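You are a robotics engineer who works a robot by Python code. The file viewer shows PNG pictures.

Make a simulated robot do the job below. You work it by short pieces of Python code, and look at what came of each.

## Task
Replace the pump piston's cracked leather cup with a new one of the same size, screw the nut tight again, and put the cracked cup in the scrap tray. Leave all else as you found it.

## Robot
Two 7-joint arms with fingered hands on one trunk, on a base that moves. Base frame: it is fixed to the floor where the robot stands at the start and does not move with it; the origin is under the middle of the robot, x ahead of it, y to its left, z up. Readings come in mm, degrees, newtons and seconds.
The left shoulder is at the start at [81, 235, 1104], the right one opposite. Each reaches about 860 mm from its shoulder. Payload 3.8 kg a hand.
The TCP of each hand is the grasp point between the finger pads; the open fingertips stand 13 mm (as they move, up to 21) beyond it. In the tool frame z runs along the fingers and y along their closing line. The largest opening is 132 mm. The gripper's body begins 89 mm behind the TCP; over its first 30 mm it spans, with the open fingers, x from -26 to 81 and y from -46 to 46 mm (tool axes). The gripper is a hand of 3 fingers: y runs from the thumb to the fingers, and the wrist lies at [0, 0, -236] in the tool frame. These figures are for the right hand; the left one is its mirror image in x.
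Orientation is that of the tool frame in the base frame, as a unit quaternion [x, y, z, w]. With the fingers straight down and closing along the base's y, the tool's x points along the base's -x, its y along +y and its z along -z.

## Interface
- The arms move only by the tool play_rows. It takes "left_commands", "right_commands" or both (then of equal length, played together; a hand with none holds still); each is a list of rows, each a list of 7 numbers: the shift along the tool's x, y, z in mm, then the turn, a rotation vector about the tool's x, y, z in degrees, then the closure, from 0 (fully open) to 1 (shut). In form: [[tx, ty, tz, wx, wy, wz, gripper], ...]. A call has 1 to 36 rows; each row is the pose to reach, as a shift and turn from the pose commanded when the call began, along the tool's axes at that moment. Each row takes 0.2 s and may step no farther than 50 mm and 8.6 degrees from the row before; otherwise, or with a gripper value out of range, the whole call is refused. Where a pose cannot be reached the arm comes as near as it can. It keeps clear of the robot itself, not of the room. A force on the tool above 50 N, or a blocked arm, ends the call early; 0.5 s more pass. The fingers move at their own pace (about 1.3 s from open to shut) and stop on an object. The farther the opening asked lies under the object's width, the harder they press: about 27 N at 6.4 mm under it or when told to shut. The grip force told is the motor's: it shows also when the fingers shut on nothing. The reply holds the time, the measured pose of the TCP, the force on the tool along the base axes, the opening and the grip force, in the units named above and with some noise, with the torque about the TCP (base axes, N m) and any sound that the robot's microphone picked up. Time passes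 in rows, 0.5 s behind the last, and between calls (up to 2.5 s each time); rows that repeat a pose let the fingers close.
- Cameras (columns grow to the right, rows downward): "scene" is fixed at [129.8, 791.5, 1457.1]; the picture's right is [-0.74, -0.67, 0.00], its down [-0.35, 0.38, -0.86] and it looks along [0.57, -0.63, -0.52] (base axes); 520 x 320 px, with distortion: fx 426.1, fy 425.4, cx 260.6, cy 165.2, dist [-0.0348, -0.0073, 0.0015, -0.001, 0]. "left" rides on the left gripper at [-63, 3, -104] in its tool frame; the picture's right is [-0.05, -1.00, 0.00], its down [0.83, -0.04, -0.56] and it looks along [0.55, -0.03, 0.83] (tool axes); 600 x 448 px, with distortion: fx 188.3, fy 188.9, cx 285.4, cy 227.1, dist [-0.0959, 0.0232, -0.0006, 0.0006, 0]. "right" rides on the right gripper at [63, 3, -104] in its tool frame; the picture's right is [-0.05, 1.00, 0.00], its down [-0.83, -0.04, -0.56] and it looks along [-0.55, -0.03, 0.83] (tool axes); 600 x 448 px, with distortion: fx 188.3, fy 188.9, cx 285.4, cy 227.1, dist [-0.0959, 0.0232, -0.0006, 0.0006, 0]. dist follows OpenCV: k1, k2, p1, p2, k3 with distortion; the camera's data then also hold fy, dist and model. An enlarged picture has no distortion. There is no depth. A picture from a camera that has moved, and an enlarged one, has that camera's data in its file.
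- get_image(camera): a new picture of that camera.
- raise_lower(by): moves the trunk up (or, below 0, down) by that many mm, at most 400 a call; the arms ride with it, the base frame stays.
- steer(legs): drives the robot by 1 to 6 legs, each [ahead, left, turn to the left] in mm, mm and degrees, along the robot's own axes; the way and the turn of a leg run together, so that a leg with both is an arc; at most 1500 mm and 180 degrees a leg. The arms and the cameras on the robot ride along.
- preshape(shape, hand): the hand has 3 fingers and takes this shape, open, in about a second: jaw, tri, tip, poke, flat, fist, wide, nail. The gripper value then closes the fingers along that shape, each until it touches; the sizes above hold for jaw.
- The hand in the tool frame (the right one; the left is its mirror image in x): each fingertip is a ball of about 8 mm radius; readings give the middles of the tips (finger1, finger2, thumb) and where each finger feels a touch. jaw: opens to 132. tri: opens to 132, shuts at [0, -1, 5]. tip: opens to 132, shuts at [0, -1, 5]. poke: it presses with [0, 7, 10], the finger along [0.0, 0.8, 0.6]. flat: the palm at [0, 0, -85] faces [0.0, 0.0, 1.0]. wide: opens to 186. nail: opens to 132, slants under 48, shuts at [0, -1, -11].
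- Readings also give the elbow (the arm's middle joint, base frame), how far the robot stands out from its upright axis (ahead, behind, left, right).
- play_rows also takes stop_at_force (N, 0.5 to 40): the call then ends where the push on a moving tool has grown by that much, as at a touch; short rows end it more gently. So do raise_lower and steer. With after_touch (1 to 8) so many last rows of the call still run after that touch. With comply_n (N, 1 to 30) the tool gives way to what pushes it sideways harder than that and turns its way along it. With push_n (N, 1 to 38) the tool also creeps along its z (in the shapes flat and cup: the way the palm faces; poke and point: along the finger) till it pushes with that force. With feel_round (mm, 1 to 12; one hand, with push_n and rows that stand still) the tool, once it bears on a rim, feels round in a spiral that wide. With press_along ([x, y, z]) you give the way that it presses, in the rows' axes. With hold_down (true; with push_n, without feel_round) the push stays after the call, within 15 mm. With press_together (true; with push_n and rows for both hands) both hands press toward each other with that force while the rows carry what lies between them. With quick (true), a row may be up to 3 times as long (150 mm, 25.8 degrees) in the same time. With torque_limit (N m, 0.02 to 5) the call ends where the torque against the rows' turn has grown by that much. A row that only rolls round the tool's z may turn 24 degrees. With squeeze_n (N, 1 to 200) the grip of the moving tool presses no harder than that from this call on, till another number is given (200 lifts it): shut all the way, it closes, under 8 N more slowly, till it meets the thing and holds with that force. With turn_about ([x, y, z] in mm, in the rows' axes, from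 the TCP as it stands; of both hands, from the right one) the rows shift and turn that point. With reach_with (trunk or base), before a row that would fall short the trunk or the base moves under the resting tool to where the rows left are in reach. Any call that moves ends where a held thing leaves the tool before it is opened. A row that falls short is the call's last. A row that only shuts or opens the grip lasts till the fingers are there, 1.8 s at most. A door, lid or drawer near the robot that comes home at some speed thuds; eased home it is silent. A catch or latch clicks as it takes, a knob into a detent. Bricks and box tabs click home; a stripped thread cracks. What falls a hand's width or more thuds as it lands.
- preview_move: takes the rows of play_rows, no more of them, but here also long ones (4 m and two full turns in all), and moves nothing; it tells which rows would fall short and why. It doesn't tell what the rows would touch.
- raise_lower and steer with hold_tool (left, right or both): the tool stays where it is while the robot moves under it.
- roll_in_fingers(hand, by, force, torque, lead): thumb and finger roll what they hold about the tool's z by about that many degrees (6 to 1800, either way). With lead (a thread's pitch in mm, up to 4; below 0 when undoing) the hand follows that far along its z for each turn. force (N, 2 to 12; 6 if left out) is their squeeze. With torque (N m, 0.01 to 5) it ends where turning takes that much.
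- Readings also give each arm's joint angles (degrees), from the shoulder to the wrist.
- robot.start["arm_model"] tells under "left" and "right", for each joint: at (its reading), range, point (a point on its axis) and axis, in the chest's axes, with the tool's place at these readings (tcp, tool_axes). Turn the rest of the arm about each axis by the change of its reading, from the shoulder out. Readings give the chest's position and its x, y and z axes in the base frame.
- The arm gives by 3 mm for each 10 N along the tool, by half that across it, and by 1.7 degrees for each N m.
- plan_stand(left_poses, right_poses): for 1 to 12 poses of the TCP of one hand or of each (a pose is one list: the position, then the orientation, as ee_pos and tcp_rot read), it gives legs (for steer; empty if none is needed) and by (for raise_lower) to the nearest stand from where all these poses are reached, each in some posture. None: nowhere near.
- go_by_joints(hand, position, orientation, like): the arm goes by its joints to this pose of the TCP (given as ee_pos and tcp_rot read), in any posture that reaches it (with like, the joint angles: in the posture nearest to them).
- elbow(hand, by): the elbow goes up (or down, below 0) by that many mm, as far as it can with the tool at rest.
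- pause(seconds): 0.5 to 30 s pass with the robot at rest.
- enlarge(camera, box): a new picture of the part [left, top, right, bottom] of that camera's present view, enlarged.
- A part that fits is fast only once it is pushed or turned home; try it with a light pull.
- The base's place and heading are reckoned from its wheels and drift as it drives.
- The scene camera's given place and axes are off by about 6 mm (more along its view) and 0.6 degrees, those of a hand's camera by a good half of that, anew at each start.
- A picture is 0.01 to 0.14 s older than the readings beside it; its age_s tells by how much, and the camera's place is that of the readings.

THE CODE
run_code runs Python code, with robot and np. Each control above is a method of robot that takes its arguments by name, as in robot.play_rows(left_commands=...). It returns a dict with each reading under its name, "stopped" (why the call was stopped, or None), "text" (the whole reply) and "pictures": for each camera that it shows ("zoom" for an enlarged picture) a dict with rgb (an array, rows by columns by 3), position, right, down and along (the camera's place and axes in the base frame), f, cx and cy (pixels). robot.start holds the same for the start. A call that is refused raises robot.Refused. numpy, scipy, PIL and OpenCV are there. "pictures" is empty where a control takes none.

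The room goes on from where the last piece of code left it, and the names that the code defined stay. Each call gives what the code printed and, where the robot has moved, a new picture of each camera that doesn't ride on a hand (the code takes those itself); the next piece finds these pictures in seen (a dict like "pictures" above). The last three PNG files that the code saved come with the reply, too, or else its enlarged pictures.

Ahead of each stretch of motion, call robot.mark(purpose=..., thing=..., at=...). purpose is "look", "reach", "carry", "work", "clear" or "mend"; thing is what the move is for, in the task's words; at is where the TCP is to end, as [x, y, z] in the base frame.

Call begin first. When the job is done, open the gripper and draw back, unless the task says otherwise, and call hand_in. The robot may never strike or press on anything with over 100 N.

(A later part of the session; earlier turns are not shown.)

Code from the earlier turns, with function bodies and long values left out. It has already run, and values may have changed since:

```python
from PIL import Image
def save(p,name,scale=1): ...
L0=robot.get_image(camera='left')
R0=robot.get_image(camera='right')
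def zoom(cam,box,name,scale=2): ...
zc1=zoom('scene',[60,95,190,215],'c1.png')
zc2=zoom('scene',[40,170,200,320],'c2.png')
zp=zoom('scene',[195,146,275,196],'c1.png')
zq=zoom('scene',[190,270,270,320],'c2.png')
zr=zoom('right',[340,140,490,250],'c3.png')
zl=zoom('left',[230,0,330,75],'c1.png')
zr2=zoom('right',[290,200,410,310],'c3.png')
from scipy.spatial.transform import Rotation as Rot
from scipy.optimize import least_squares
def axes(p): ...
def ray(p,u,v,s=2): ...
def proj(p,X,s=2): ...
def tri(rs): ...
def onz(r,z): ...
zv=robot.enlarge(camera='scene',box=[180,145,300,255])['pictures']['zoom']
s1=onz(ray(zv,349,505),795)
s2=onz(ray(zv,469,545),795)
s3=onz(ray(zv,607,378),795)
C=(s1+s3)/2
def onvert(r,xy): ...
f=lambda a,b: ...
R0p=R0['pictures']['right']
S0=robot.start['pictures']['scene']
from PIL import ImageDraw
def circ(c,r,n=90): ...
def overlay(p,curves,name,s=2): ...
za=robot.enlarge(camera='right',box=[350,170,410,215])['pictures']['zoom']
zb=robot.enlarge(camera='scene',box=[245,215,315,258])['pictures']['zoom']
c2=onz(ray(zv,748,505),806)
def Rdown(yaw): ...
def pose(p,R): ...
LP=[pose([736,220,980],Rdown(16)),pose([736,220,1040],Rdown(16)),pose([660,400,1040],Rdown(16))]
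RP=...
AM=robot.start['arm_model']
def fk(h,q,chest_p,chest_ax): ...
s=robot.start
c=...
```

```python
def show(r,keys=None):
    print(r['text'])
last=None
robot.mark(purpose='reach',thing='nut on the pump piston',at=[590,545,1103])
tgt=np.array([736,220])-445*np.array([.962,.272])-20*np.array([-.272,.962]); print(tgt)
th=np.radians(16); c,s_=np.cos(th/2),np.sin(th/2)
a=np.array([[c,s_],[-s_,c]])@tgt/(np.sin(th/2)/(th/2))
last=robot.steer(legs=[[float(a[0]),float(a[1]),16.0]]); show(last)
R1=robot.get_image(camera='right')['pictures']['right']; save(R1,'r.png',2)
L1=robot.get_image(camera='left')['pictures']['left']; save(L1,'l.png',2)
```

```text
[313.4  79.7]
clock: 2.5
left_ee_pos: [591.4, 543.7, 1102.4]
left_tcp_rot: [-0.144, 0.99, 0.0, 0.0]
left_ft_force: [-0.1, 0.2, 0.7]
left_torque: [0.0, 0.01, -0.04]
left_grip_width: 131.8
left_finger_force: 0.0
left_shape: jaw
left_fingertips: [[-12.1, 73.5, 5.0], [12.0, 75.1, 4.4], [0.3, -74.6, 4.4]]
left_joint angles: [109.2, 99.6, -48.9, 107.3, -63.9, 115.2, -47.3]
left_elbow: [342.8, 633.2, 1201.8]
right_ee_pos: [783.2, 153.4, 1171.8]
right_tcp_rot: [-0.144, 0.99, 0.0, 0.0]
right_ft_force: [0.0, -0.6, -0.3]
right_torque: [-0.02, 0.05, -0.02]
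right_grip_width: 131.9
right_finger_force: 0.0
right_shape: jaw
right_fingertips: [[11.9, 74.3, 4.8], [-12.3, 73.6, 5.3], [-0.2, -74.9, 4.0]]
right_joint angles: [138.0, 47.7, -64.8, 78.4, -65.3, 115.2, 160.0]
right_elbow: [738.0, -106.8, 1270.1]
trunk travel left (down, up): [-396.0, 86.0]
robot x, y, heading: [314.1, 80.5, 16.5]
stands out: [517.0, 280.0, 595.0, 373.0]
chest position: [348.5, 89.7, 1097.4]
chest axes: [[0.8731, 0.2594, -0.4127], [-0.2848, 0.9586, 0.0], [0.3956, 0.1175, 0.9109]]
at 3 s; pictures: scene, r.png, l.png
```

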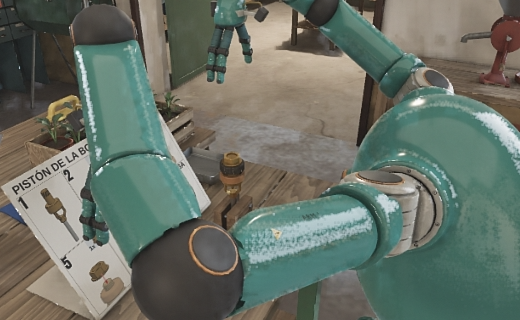

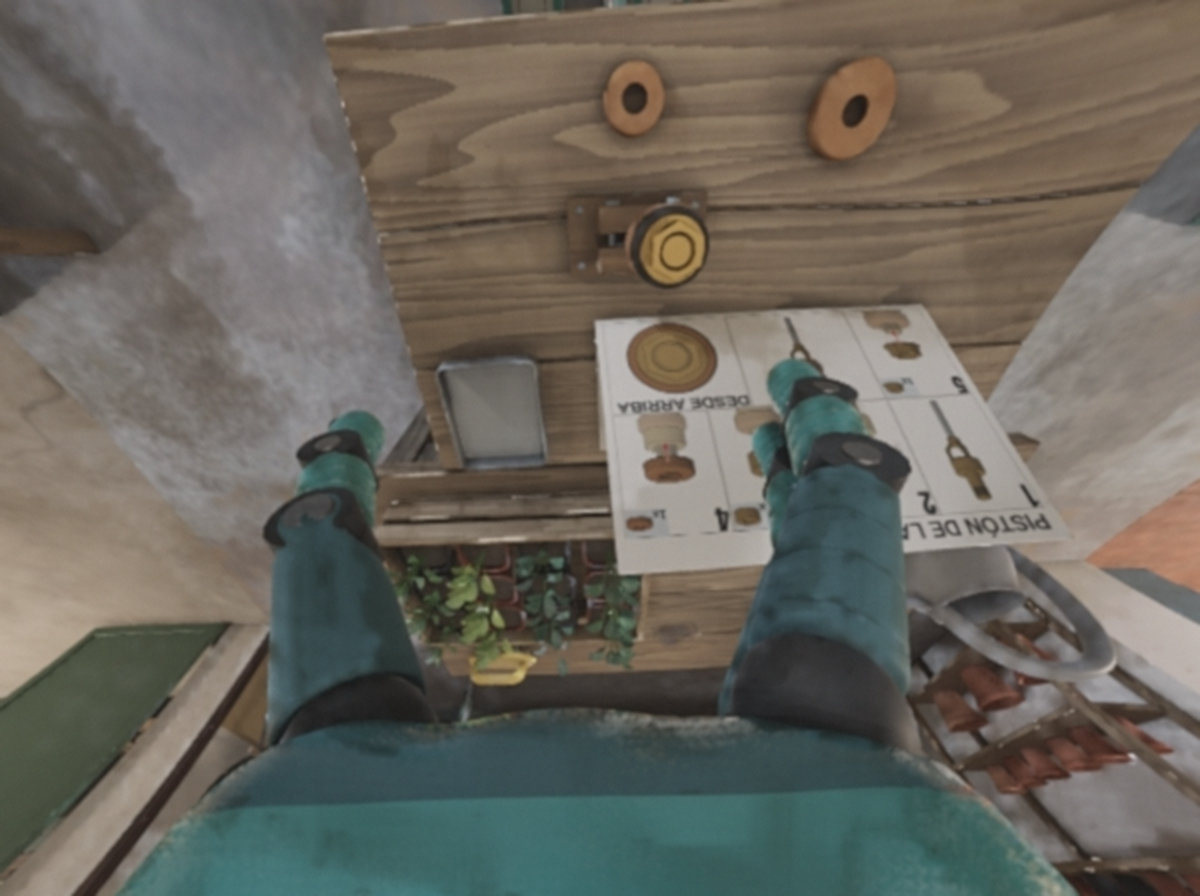

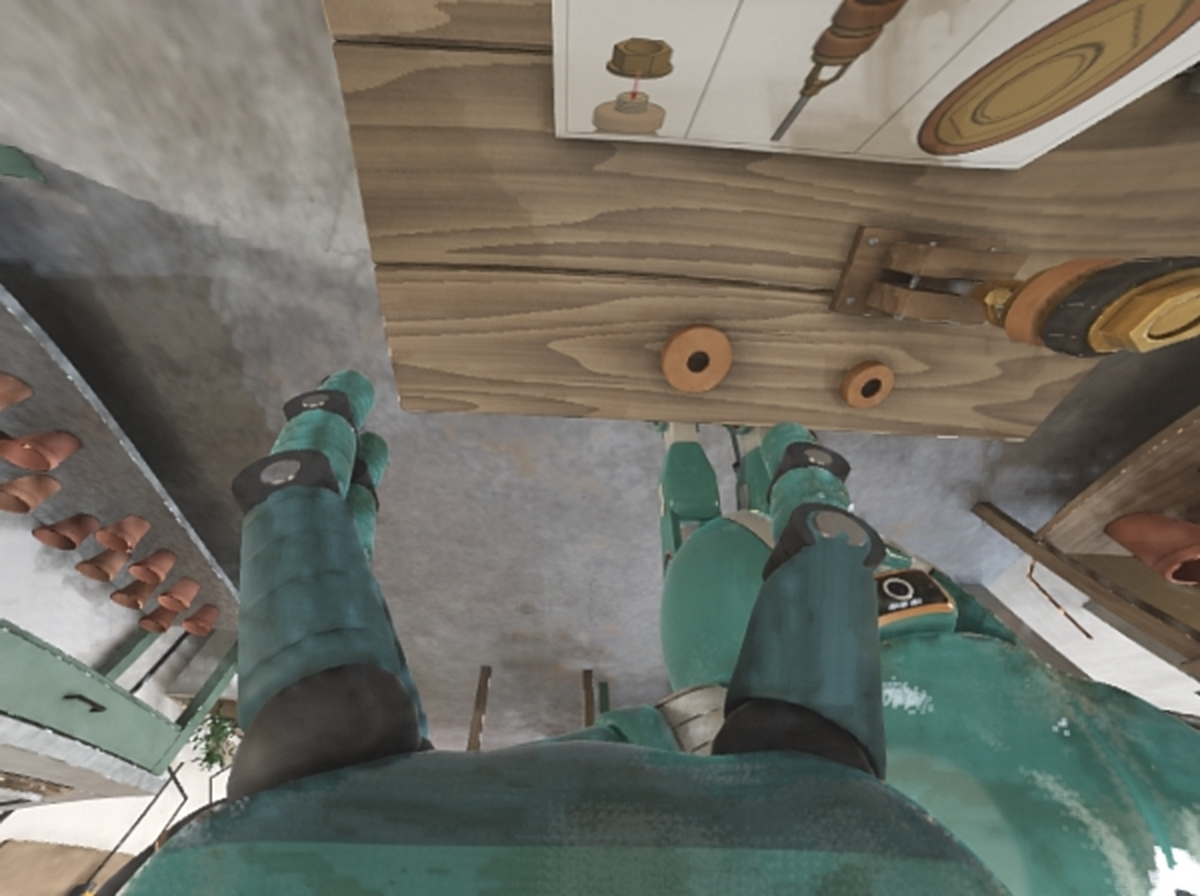

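```python
r1a=zoom('right',[275,85,375,160],'c1.png')
l1a=zoom('left',[480,105,600,195],'c2.png')
l1b=zoom('left',[320,105,520,215],'c3.png')
```

```text
at 3 s; pictures: c1.png, c2.png, c3.png
```

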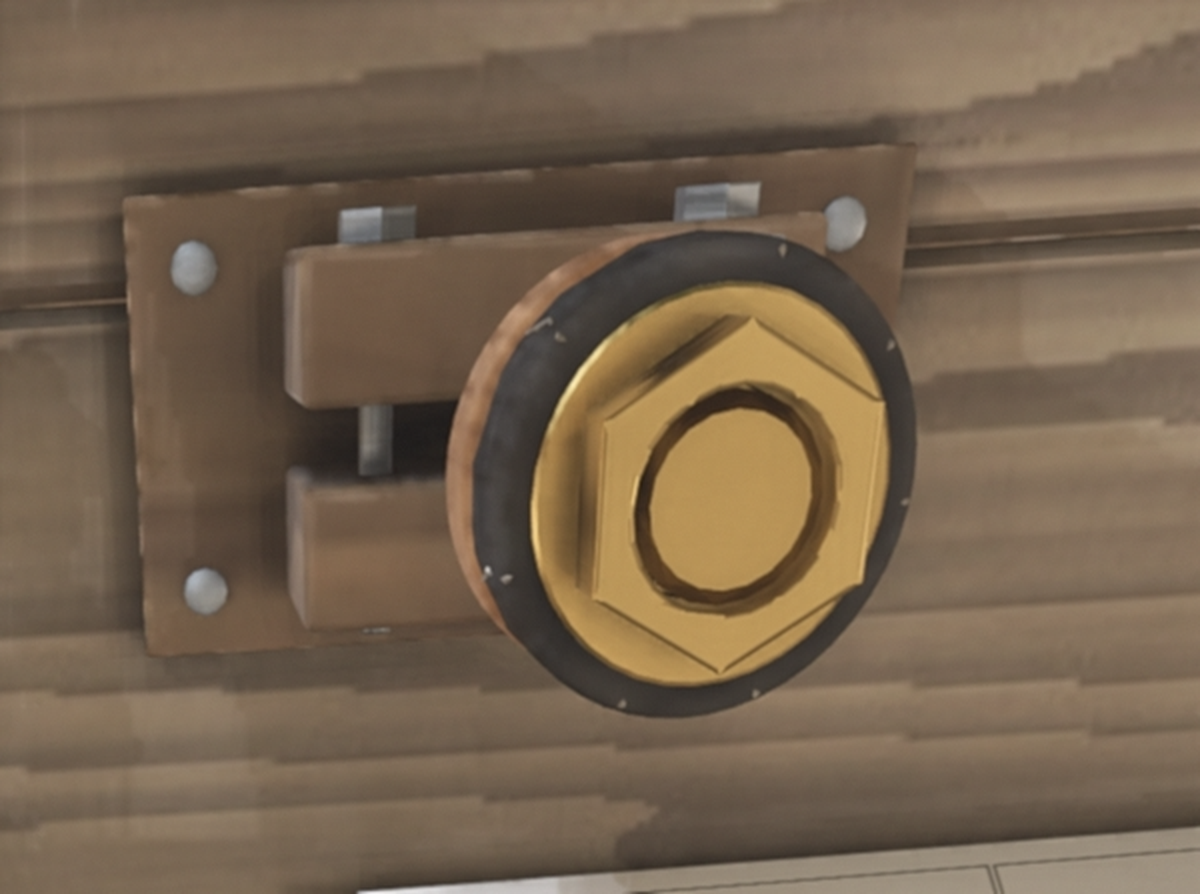

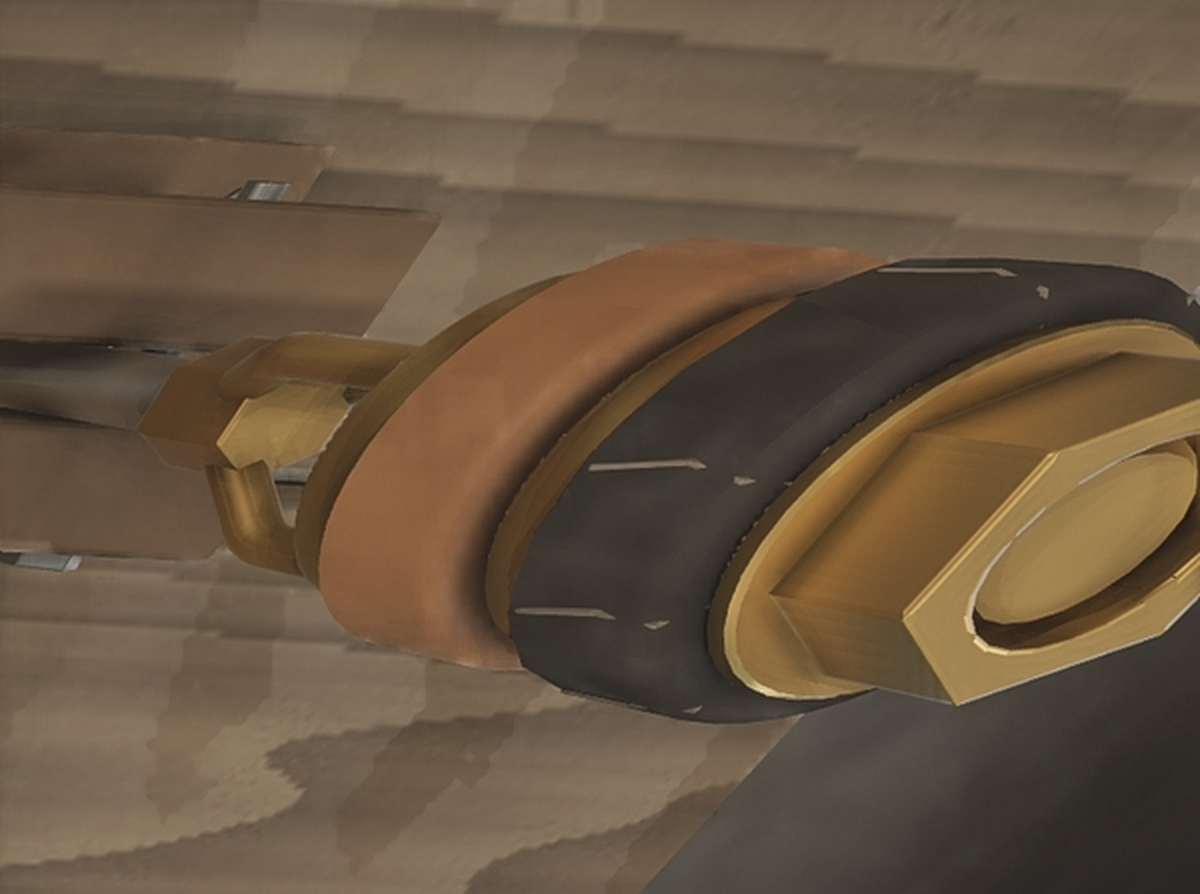

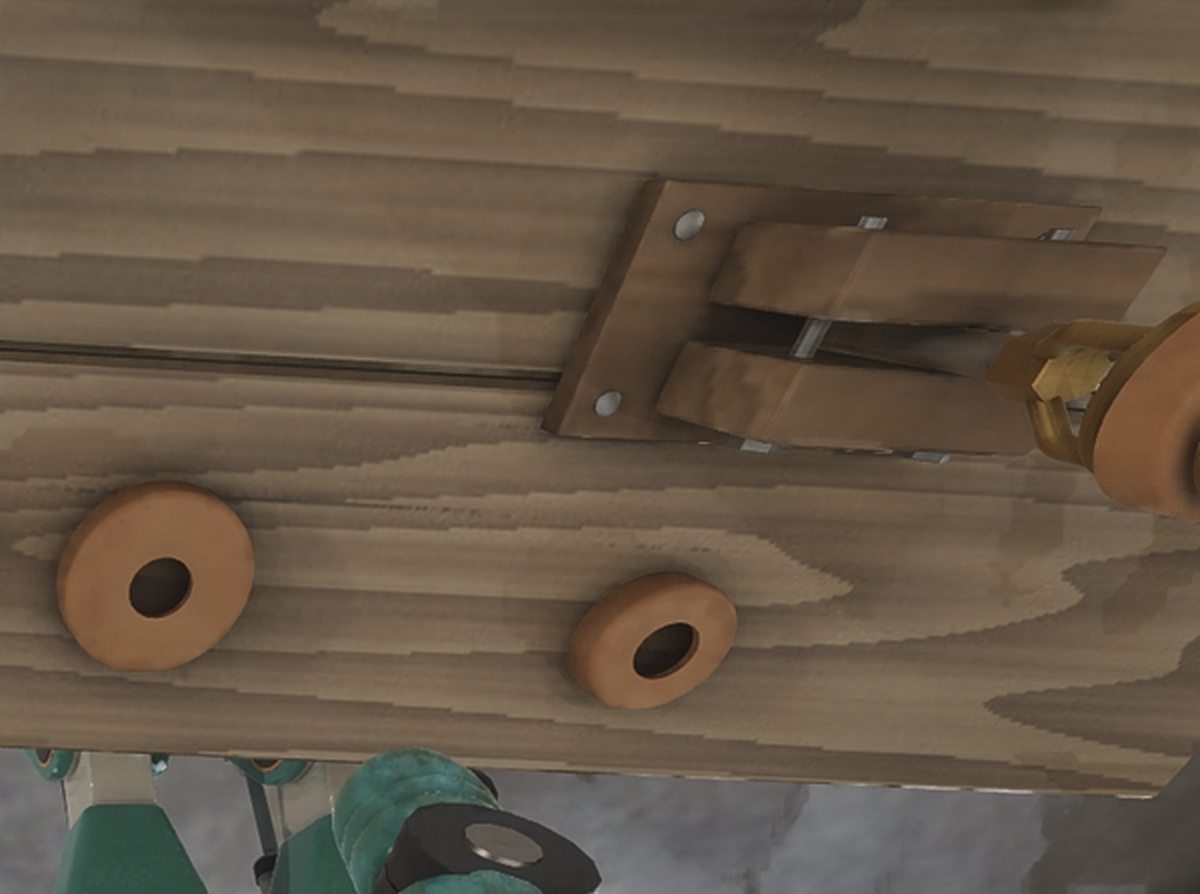

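```python
r1b=zoom('right',[270,15,370,90],'c1.png')
r1c=zoom('right',[200,150,330,247],'c2.png')
r1d=zoom('right',[380,15,480,90],'c3.png')
```

```text
at 3 s; pictures: c1.png, c2.png, c3.png
```

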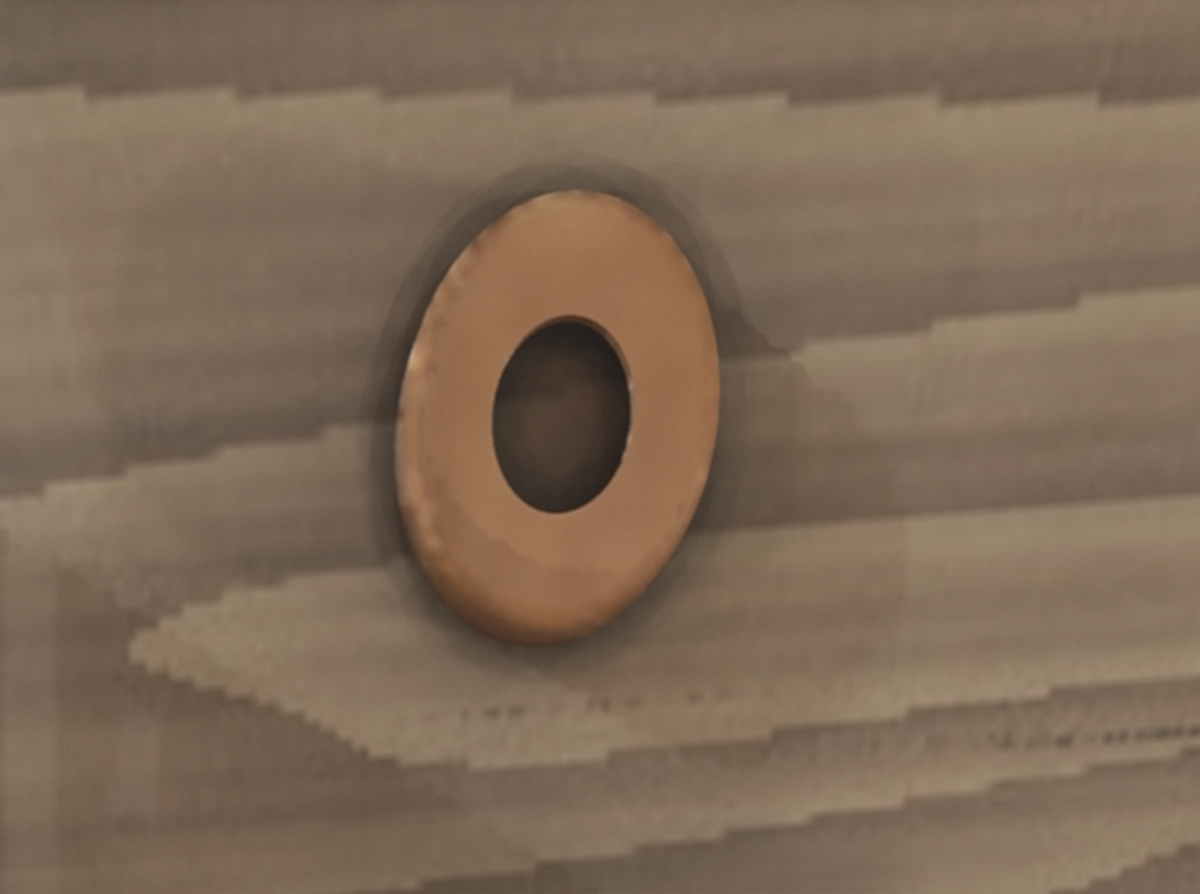

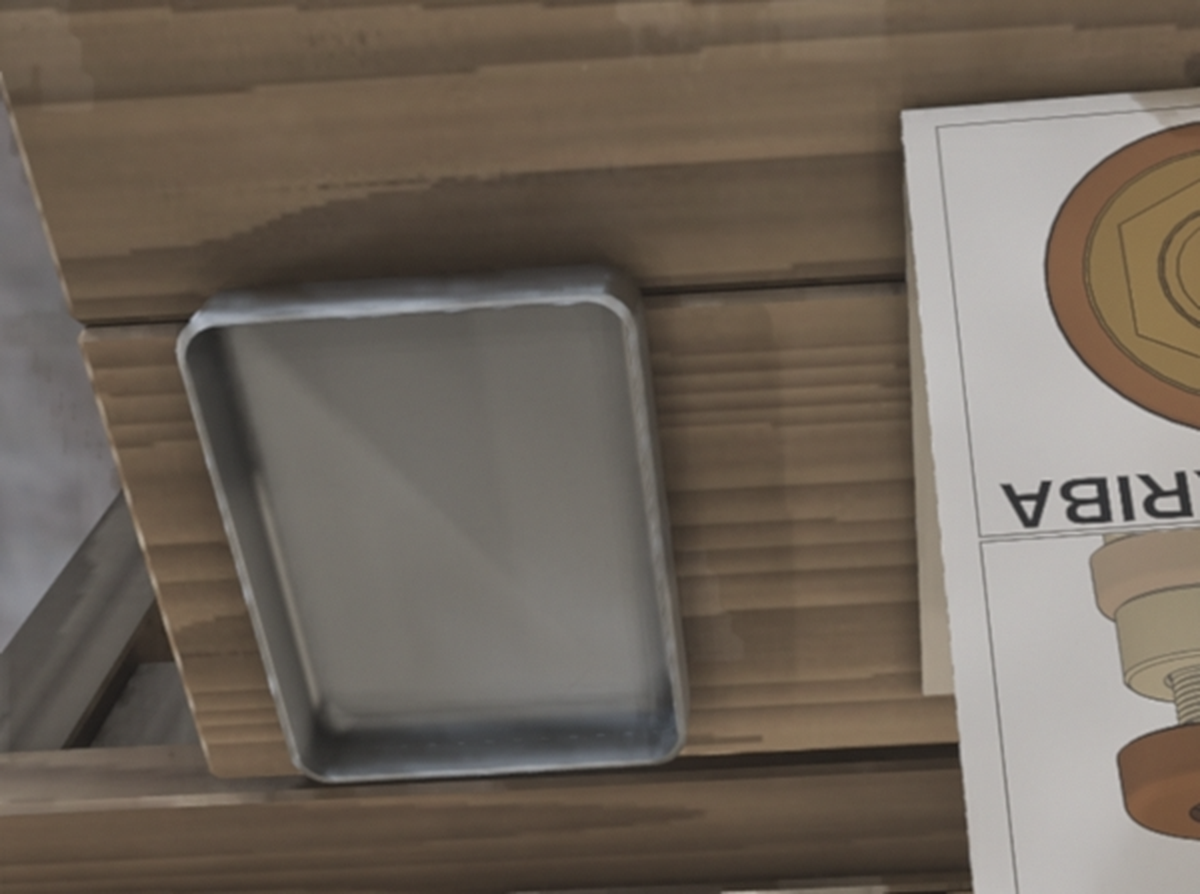

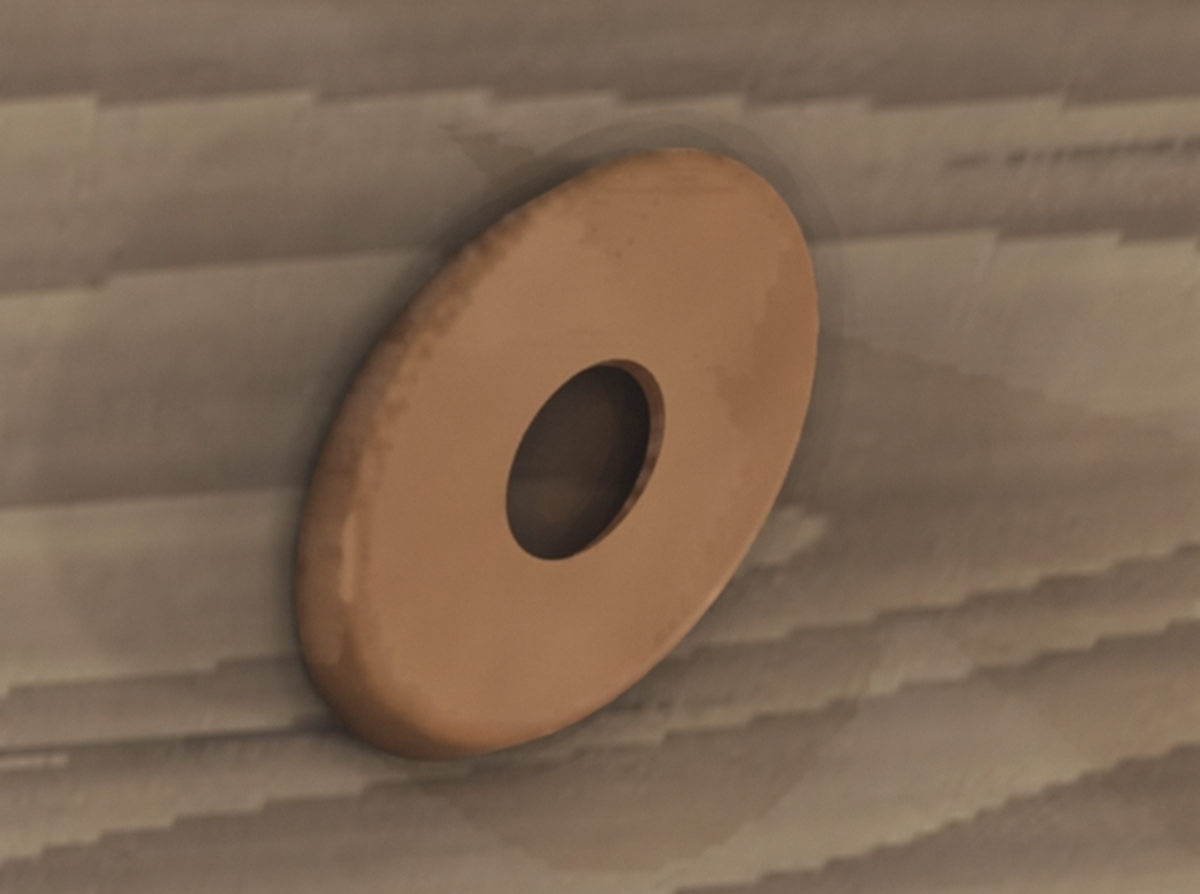

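```python
OBS=[]  # (cam, epoch, picture, name, u, v)
def ob(cam,ep,p,**k):
    for n,(u,v) in k.items(): OBS.append((cam,ep,p,n,u,v))
ob('scene',0,zq,B=(503,285))
ob('right',0,zr,B=(918,283),S=(273,438))
ob('left',0,zl,B=(567,332))
ob('scene',0,zv,sA=(349,505),sB=(469,545),sC=(607,378),K=(352,337))
ob('right',0,zr2,sC=(656,189),sD=(672,299),K=(720,397))
ob('scene',0,zp,V2=(478,178),V5=(477,69),V1=(381,152),V0=(381,100),V3=(577,146),V4=(573,93))
ob('right',1,r1a,sC=(194,267),sD=(205,591),sB=(843,223),V3=(753,318),V2=(883,402),V1=(863,583),V0=(720,672),V5=(594,598),V4=(605,421))
ob('left',1,l1a,V1=(1053,453),V2=(905,616),V3=(957,705),V4=(1160,633))
ob('left',1,l1b,sA=(689,224),sB=(608,403),B=(160,587),S=(665,650))
ob('right',1,r1b,S=(563,414)); ob('right',1,r1d,B=(585,459)); ob('right',1,r1c,K=(902,111))
PTS=dict(B=[570,391,806],S=[617,181,806],sA=[747,288,797],sB=[693,272,797],sC=[727,154,797],sD=[780,168,797],K=[841,202,790])
CAL={'scene':np.zeros(6),'left':np.zeros(6),'right':np.zeros(6)}
def fix(p,e):
    q=dict(p); M=axes(p); q['position']=np.array(p['position'])+M.T@e[:3]
    M2=Rot.from_rotvec(np.radians(e[3:])).as_matrix().T@M
    q['right'],q['down'],q['along']=M2; return q
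def drift(X,d):
    c=np.array([700,220,0]); return Rot.from_euler('z',d[2],degrees=True).apply(X-c)+c+[d[0],d[1],0]
EXTRA=[]
def solve(verbose=True):
    names=list(PTS); 
    x0=np.concatenate([np.zeros(21),[736,220,980,17,16]]+[PTS[n] for n in names])
    def un(x):
        cal={'scene':x[:6],'left':x[6:12],'right':x[12:18]}; d=x[18:21]; h=x[21:26]
        P={n:x[26+3*i:29+3*i] for i,n in enumerate(names)}
        for k in range(6):
            a=np.radians(h[4]+60*k); P['V%d'%k]=h[:3]+h[3]*np.array([np.cos(a),np.sin(a),0])
        P['N']=h[:3]
        return cal,d,h,P
    def res(x):
        cal,d,h,P=un(x); r=[]
        for cam,ep,p,n,u,v in OBS:
            X=P[n] if ep==1 else drift(P[n],d)
            q=fix(p,cal[cam]); dist=np.linalg.norm(X-q['position'])
            sig=np.hypot(2,0.35*2*p['f']/dist)
            r+=list((proj(q,X)[0]-[u,v])/sig)
        r+=list(cal['scene']/[4,4,6,.5,.5,.5])+list(cal['left']/[2,2,3,.3,.3,.3])+list(cal['right']/[2,2,3,.3,.3,.3])+list(d/[8,8,1])
        r+=[(P[a][2]-P['sA'][2])/.2 for a in ('sB','sC','sD')]
        r+=list(((P['sA']+P['sB']+P['sC']+P['sD'])/4-h[:3])[:2]/.5)
        for f in EXTRA: r+=list(f(cal,P))
        return np.array(r)
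    o=least_squares(res,x0); cal,d,h,P=un(o.x)
    sd=np.sqrt(np.diag(np.linalg.inv(o.jac.T@o.jac)))
    if verbose:
        with np.printoptions(precision=2):
            print('cost',o.cost,len(o.fun)); print(cal,d); print('hex',h,sd[21:26]); print({n:P[n] for n in names}); print('sd',sd[6:18])
    CAL.update(cal); return P,h,o
P,HX,o=solve()
print(np.round(o.fun,1))
```

```text
cost 8.332489805673253 100
{'scene': array([ 0.18, -1.17, -1.73,  0.49,  0.44, -0.25]), 'left': array([ 0.38, -0.59,  0.34,  0.15,  0.09, -0.13]), 'right': array([ 0.35, -0.27, -0.7 , -0.18,  0.19,  0.14])} [ 0.8   0.43 -0.38]
hex [727.3  216.48 992.14  19.32  17.  ] [1.74 1.74 2.44 0.15 0.31]
{'B': array([567.2, 388.3, 814.4]), 'S': array([614.39, 176.96, 814.29]), 'sA': array([736.4 , 283.86, 809.78]), 'sB': array([682.85, 267.9 , 809.81]), 'sC': array([718.59, 149.28, 809.77]), 'sD': array([772.2 , 165.23, 809.76]), 'K': array([830.49, 198.08, 802.84])}
sd [1.72 1.68 1.83 0.16 0.19 0.19 1.89 1.67 2.01 0.12 0.15 0.17]
[-0.3 -0.   0.1  0.2  0.1 -0.3  0.1  0.1  0.2  0.3  0.4  0.3  0.3 -0.1
  0.1 -0.3  0.2  0.3  0.3  0.6 -0.4 -0.3  0.8 -0.1 -0.6  0.   0.3  0.4
 -0.  -0.5 -0.4  0.2 -0.4 -0.2  0.  -0.1 -0.1 -0.4 -0.1 -0.  -0.1 -0.1
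  0.1  0.2 -0.6 -0.8  0.1  0.2  0.4  0.1  0.1  0.3  1.6 -0.6 -1.1  1.4
 -0.3 -0.7 -0.3 -0.2  0.1  0.  -0.2 -0.3 -0.   0.1  0.1  0.1  0.   0.1
 -0.1 -0.   0.4  0.2  0.  -0.3 -0.3  1.   0.9 -0.5  0.2 -0.3  0.1  0.5
  0.3 -0.4  0.2 -0.1 -0.2 -0.6  0.6  0.5  0.1  0.1 -0.4  0.1 -0.1 -0.1
  0.4  0.2]
at 3 s; pictures: none, as the robot has not moved
```

```python
def hexa(c,r,a,n=12):
    V=[np.array(c)+r*np.array([np.cos(np.radians(a+60*k)),np.sin(np.radians(a+60*k)),0]) for k in range(7)]
    return np.concatenate([np.linspace(V[k],V[k+1],n) for k in range(6)])
N=P['N'].copy(); dz=lambda d:N+[0,0,d]
mod=[hexa(N,HX[3],HX[4]),hexa(dz(-12.5),19.5,HX[4]),circ(dz(-12.5),22.5),circ(dz(-19),28),circ(dz(-31),28),circ(dz(-2.5),10.5),circ(dz(-58),28)]
overlay(fix(l1a,CAL['left']),mod,'c1.png')
d0=np.array([0.8,0.43,0])
overlay(fix(zp,CAL['scene']),[m+d0 for m in mod],'c2.png')
Sx=P['S']
overlay(fix(l1b,CAL['left']),[circ(Sx,12.5),circ(Sx-[0,0,4],28),circ(Sx-[0,0,16],28)],'c3.png')
q=fix(r1c,CAL['right'])
print([onz(ray(q,*uv),826) for uv in [(176,322),(632,295),(688,762),(306,786)]])
print('card',tri([ray(fix(R1,CAL['right']),617,574),ray(fix(zc1,CAL['scene']),673,36)]))
```

```text
[array([927. ,  14.2, 826. ]), array([889.9, 135.9, 826. ]), array([1041.3,  182.6,  826. ]), array([1080.1,   61.8,  826. ])]
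card (array([ 972.7,  241.6, 1062.3]), [0.4, 0.4])
at 3 s; pictures: c1.png, c2.png, c3.png
```

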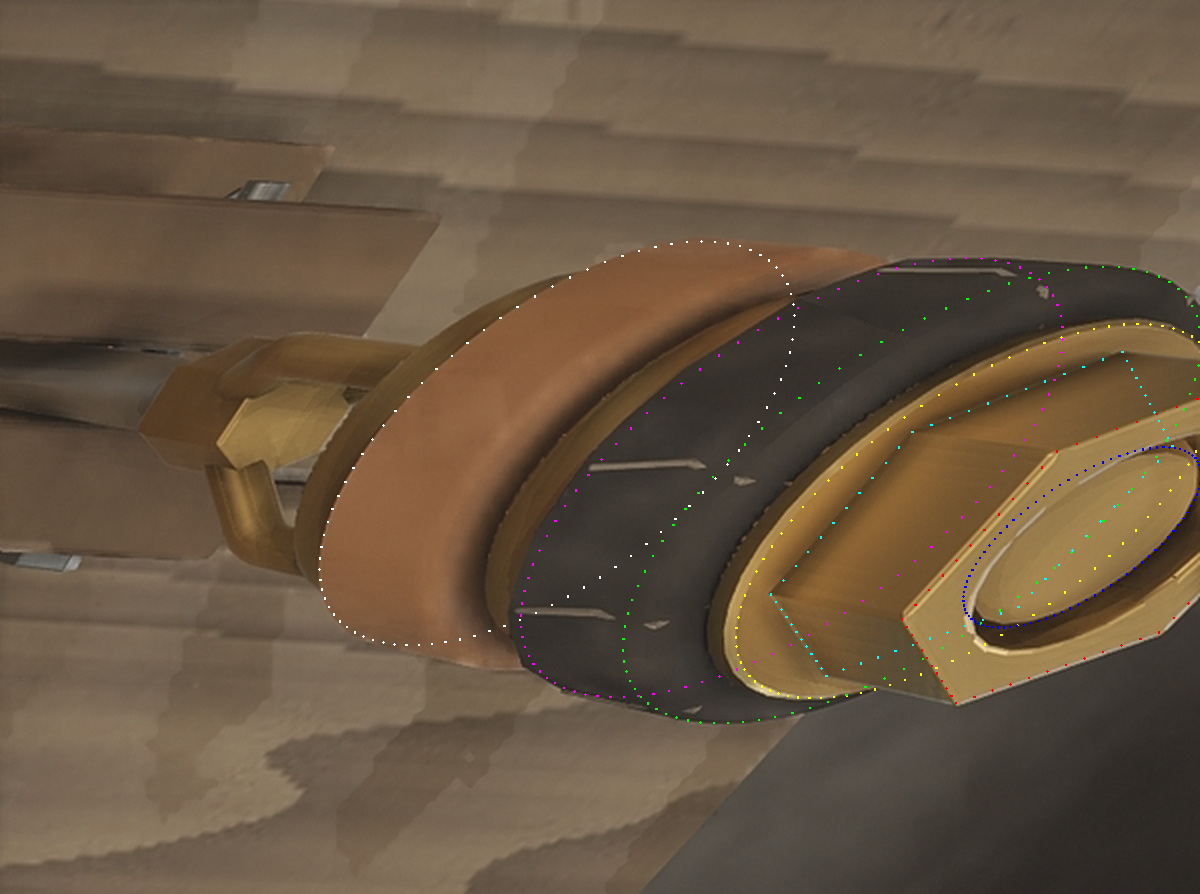

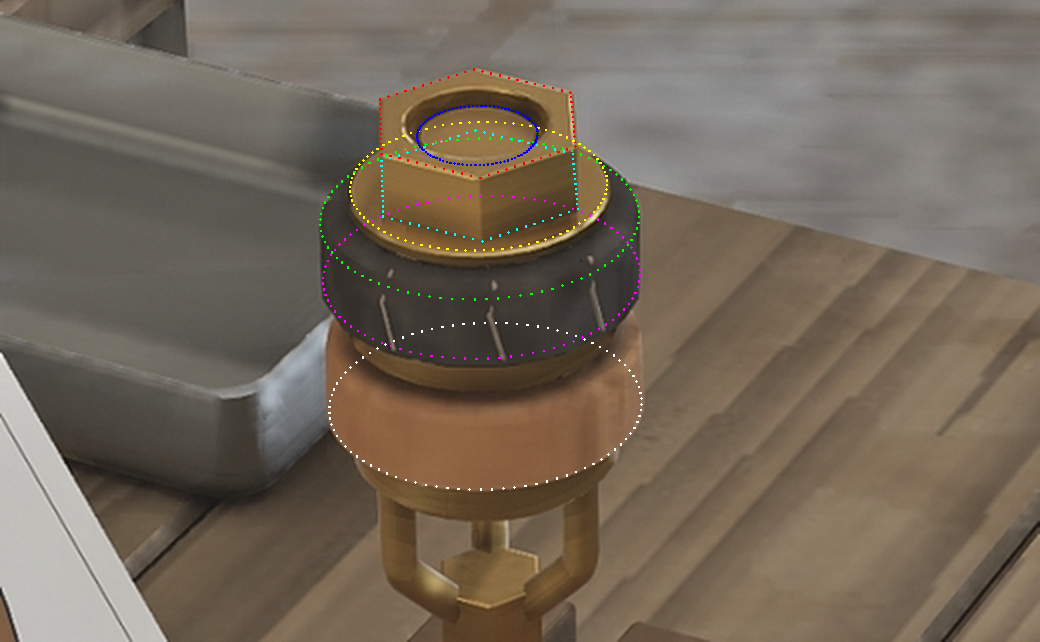

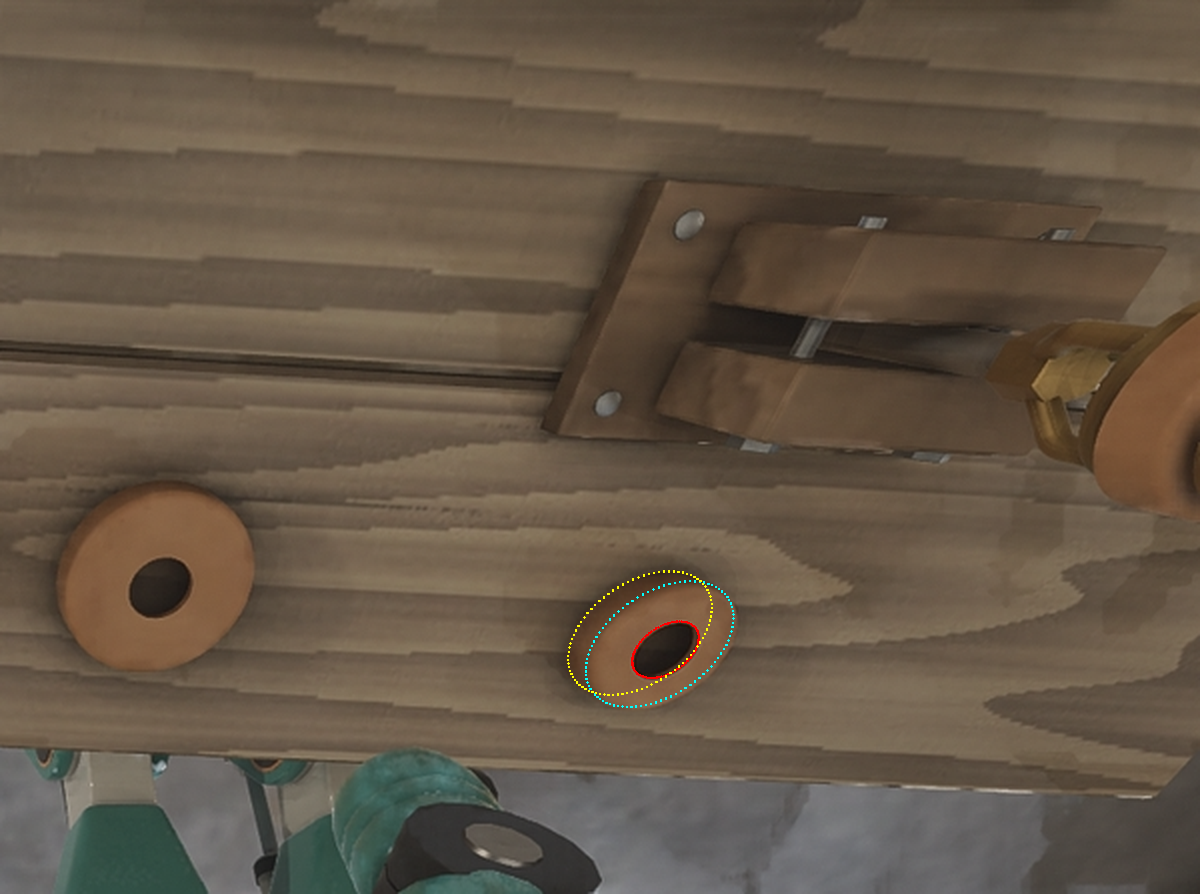

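```python
from scipy.interpolate import CubicSpline, PchipInterpolator
from scipy.spatial.transform import Slerp
CMD={}; GR={'left':0.,'right':0.}
def meas(r,h): return np.array(r[h+'_ee_pos'],float),Rot.from_quat(r[h+'_tcp_rot'])
def sync(r,hs=('left','right')):
    for h in hs: CMD[h]=meas(r,h)
sync(last)
def dense(h,wps,R1=None,g1=None,rspan=(0,1),gspan=(0,1),rnd=25):
    p0,R0=CMD[h]; pts=np.array([p0]+[np.array(w,float) for w in wps])
    L=np.r_[0,np.cumsum(np.linalg.norm(np.diff(pts,axis=0),axis=1))]+1e-9*np.arange(len(pts))
    n=400; s=np.linspace(0,L[-1],n); X=np.stack([np.interp(s,L,pts[:,k]) for k in range(3)],1)
    if len(wps)>1:   # round the corners
        w=int(min(n//3,rnd/L[-1]*n))
        if w>0:
            Xe=np.concatenate([2*X[0]-X[w:0:-1],X,2*X[-1]-X[-2:-w-2:-1]])
            X=np.stack([np.convolve(Xe[:,k],np.ones(2*w+1)/(2*w+1),'valid') for k in range(3)],1)
    R1=R0 if R1 is None else R1; g0=GR[h]; g1=g0 if g1 is None else g1
    u=np.linspace(0,1,n); cl=lambda sp:np.clip((u-sp[0])/(sp[1]-sp[0]),0,1)
    rv=(R0.inv()*R1).as_rotvec(degrees=True)
    return np.column_stack([R0.inv().apply(X-p0),cl(rspan)[:,None]*rv,g0+(g1-g0)*cl(gspan)])
def ease(n,a=0.25):
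    t=np.arange(1,n+1)/n; v=1/(1-a)
    return np.where(t<a,v*t*t/(2*a),np.where(t>1-a,1-v*(1-t)**2/(2*a),v*(t-a/2)))
def sample(D,n): 
    u=np.linspace(0,1,len(D)); e=ease(n); return np.stack([np.interp(e,u,D[:,k]) for k in range(7)],1)
def nrows(D,v=42,w=8.2):
    for n in range(2,37):
        d=np.diff(np.vstack([D[:1],sample(D,n)]),axis=0)
        if np.linalg.norm(d[:,:3],axis=1).max()<=v and np.linalg.norm(d[:,3:6],axis=1).max()<=w: return n
    raise Exception('too long')
def mk(v=42,**Ds):
    n=max(nrows(D,v) for D in Ds.values())
    return {h+'_commands':sample(D,n).round(3).tolist() for h,D in Ds.items()}
def brief(r,hs=('left','right')):
    print('t',r.get('clock'),'stopped:',r['stopped'])
    for l in r['text'].split('\n'):
        k=l.split(':')[0]
        if k in ('clock','trunk travel left (down, up)','robot x, y, heading','stands out','chest position','chest axes'): continue
        if k.startswith('left_') and 'left' not in hs or k.startswith('right_') and 'right' not in hs: continue
        print(' ',l)
def play(rows,**kw):
    global last
    last=robot.play_rows(**rows,**kw)
    for h in ('left','right'):
        if h+'_commands' in rows:
            r=np.array(rows[h+'_commands'][-1]); p0,R0=CMD[h]; GR[h]=float(r[6])
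            if last['stopped'] or 'push_n' in kw or 'comply_n' in kw: CMD[h]=meas(last,h)
            else: CMD[h]=(p0+R0.apply(r[:3]),R0*Rot.from_rotvec(r[3:6],degrees=True))
    brief(last,[h for h in ('left','right') if h+'_commands' in rows]); return last
nn=np.array([np.cos(np.radians(16.5)),np.sin(np.radians(16.5)),0]); ll=np.array([-nn[1],nn[0],0]); zz=np.array([0,0,1.])
RW=N-65*nn-165*ll+25*zz
print(RW)
rows=mk(left=dense('left',[N+50*zz],Rdown(77),0.5),right=dense('right',[RW],Rdown(85),0.3))
print(len(rows['left_commands']))
print(robot.preview_move(**rows)['text'])
```

```text
[ 711.8   39.8 1017.1]
12
every row is in reach
left fingertips at the last pose, as now bent (base frame): [[658.0, 244.0, 1038.0], [653.0, 221.0, 1038.0], [801.0, 199.0, 1039.0]]
right fingertips at the last pose, as now bent (base frame): [[637.0, 35.0, 1012.0], [639.0, 59.0, 1012.0], [786.0, 34.0, 1013.0]]
at 3 s; pictures: scene
```

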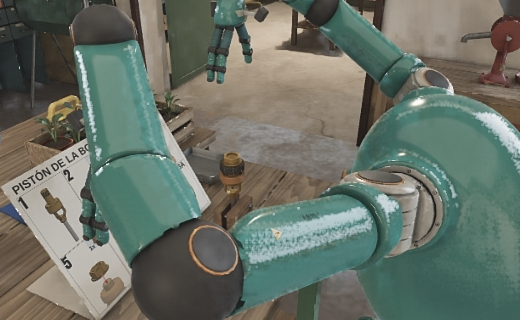

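```python
robot.mark(purpose='reach',thing='nut on the pump piston',at=[727,216,992])
last=robot.preshape(shape='tip',hand='left'); brief(last,['left'])
play(rows)
R2=robot.get_image(camera='right')['pictures']['right']; save(R2,'r.png',2)
L2=robot.get_image(camera='left')['pictures']['left']; save(L2,'l.png',2)
```

```text
t 3.4 stopped: None
  left_ee_pos: [591.1, 543.7, 1102.7]
  left_tcp_rot: [-0.144, 0.99, 0.0, 0.0]
  left_ft_force: [0.5, -0.3, 0.7]
  left_torque: [0.02, 0.0, 0.01]
  left_grip_width: 131.8
  left_finger_force: 0.1
  left_shape: tip
  left_fingertips: [[-12.1, 73.5, 5.0], [12.0, 75.1, 4.4], [0.3, -74.6, 4.4]]
  left_joint angles: [109.2, 99.5, -48.9, 107.3, -63.9, 115.2, -47.3]
  left_elbow: [342.8, 633.2, 1201.8]
t 6.3 stopped: None
  left_ee_pos: [729.2, 216.6, 1043.7]
  left_tcp_rot: [-0.622, 0.783, 0.002, -0.002]
  left_ft_force: [-0.4, 0.3, 0.0]
  left_torque: [0.02, 0.01, -0.01]
  left_grip_width: 63.2
  left_finger_force: 0.1
  left_shape: tip
  left_fingertips: [[-11.9, 39.1, 4.9], [11.9, 39.1, 5.5], [-0.6, -40.5, 3.4]]
  left_joint angles: [131.1, 46.6, -72.9, 98.3, -67.2, 96.9, 53.2]
  left_elbow: [585.5, 474.8, 1233.2]
  right_ee_pos: [711.7, 40.9, 1019.0]
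  right_tcp_rot: [-0.676, 0.737, -0.001, 0.001]
  right_ft_force: [0.0, -0.4, 0.2]
  right_torque: [0.02, -0.02, 0.02]
  right_grip_width: 87.8
  right_finger_force: 0.1
  right_shape: jaw
  right_fingertips: [[12.0, 53.0, 5.0], [-12.0, 52.3, 4.8], [0.1, -54.5, 4.4]]
  right_joint angles: [127.0, 74.2, -72.0, 126.5, -63.5, 92.9, 103.5]
  right_elbow: [728.4, -255.1, 1226.8]
  left joints allow a turn about the tool's z of: [230.0, -140.0]
  right joints allow a turn about the tool's z of: [70.0, -280.0]
at 6 s; pictures: scene, r.png, l.png
```

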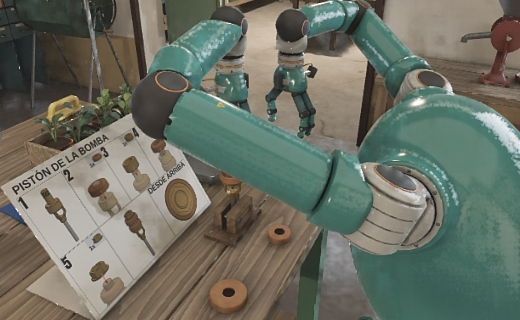

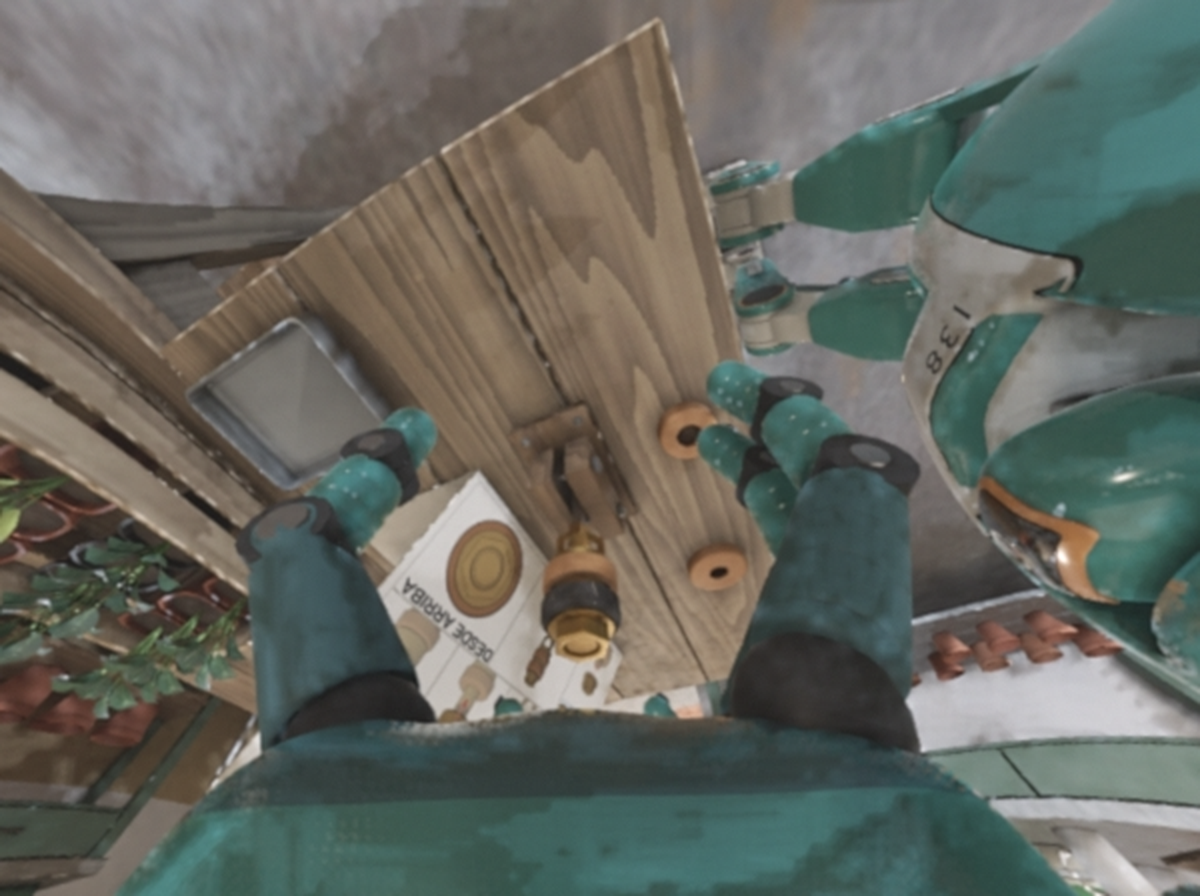

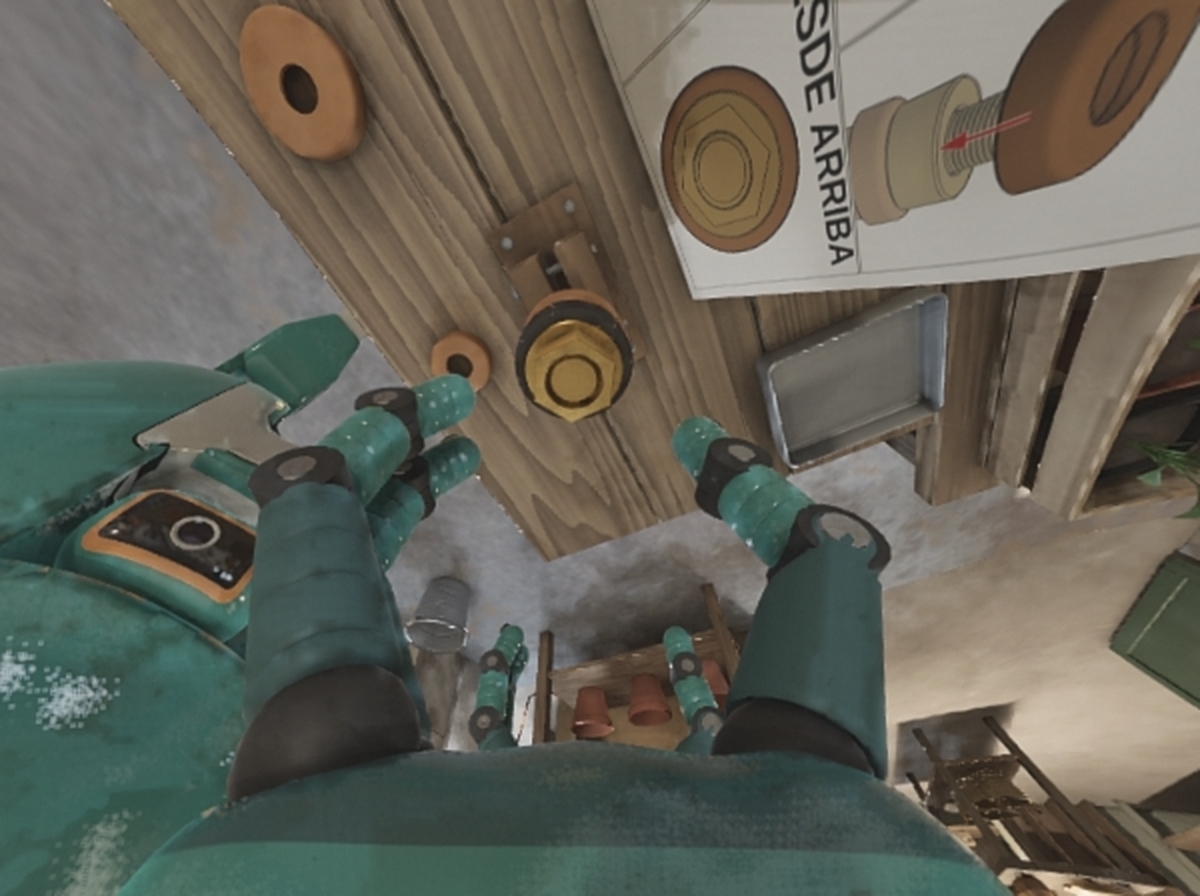

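```python
l2a=zoom('left',[240,145,340,220],'c1.png')
r2a=zoom('right',[240,285,340,360],'c2.png')
l2b=zoom('left',[200,80,360,200],'c3.png')
for nm,p,c in (('l2a',l2a,'left'),('r2a',r2a,'right')):
    print(nm,{k:proj(fix(p,CAL[c]),P[k])[0] for k in ['V0','V1','V2','V3','V4','V5']})
print({k:proj(fix(l2b,CAL['left']),P[k])[0] for k in ['sA','sB','S','K']})
```

```text
l2a {'V0': array([751.5, 444. ]), 'V1': array([524.1, 295.4]), 'V2': array([282.2, 418.8]), 'V3': array([285.4, 666.3]), 'V4': array([500.2, 788.9]), 'V5': array([724.7, 688.5])}
r2a {'V0': array([470.1, 490.9]), 'V1': array([601.6, 538.7]), 'V2': array([748.7, 504. ]), 'V3': array([772.7, 416.5]), 'V4': array([637.1, 362.3]), 'V5': array([481.5, 402.3])}
{'sA': array([621.5, 198.1]), 'sB': array([399.7, 332.7]), 'S': array([241.5, 774.7]), 'K': array([1059.3,  533.2])}
at 6 s; pictures: c1.png, c2.png, c3.png
```

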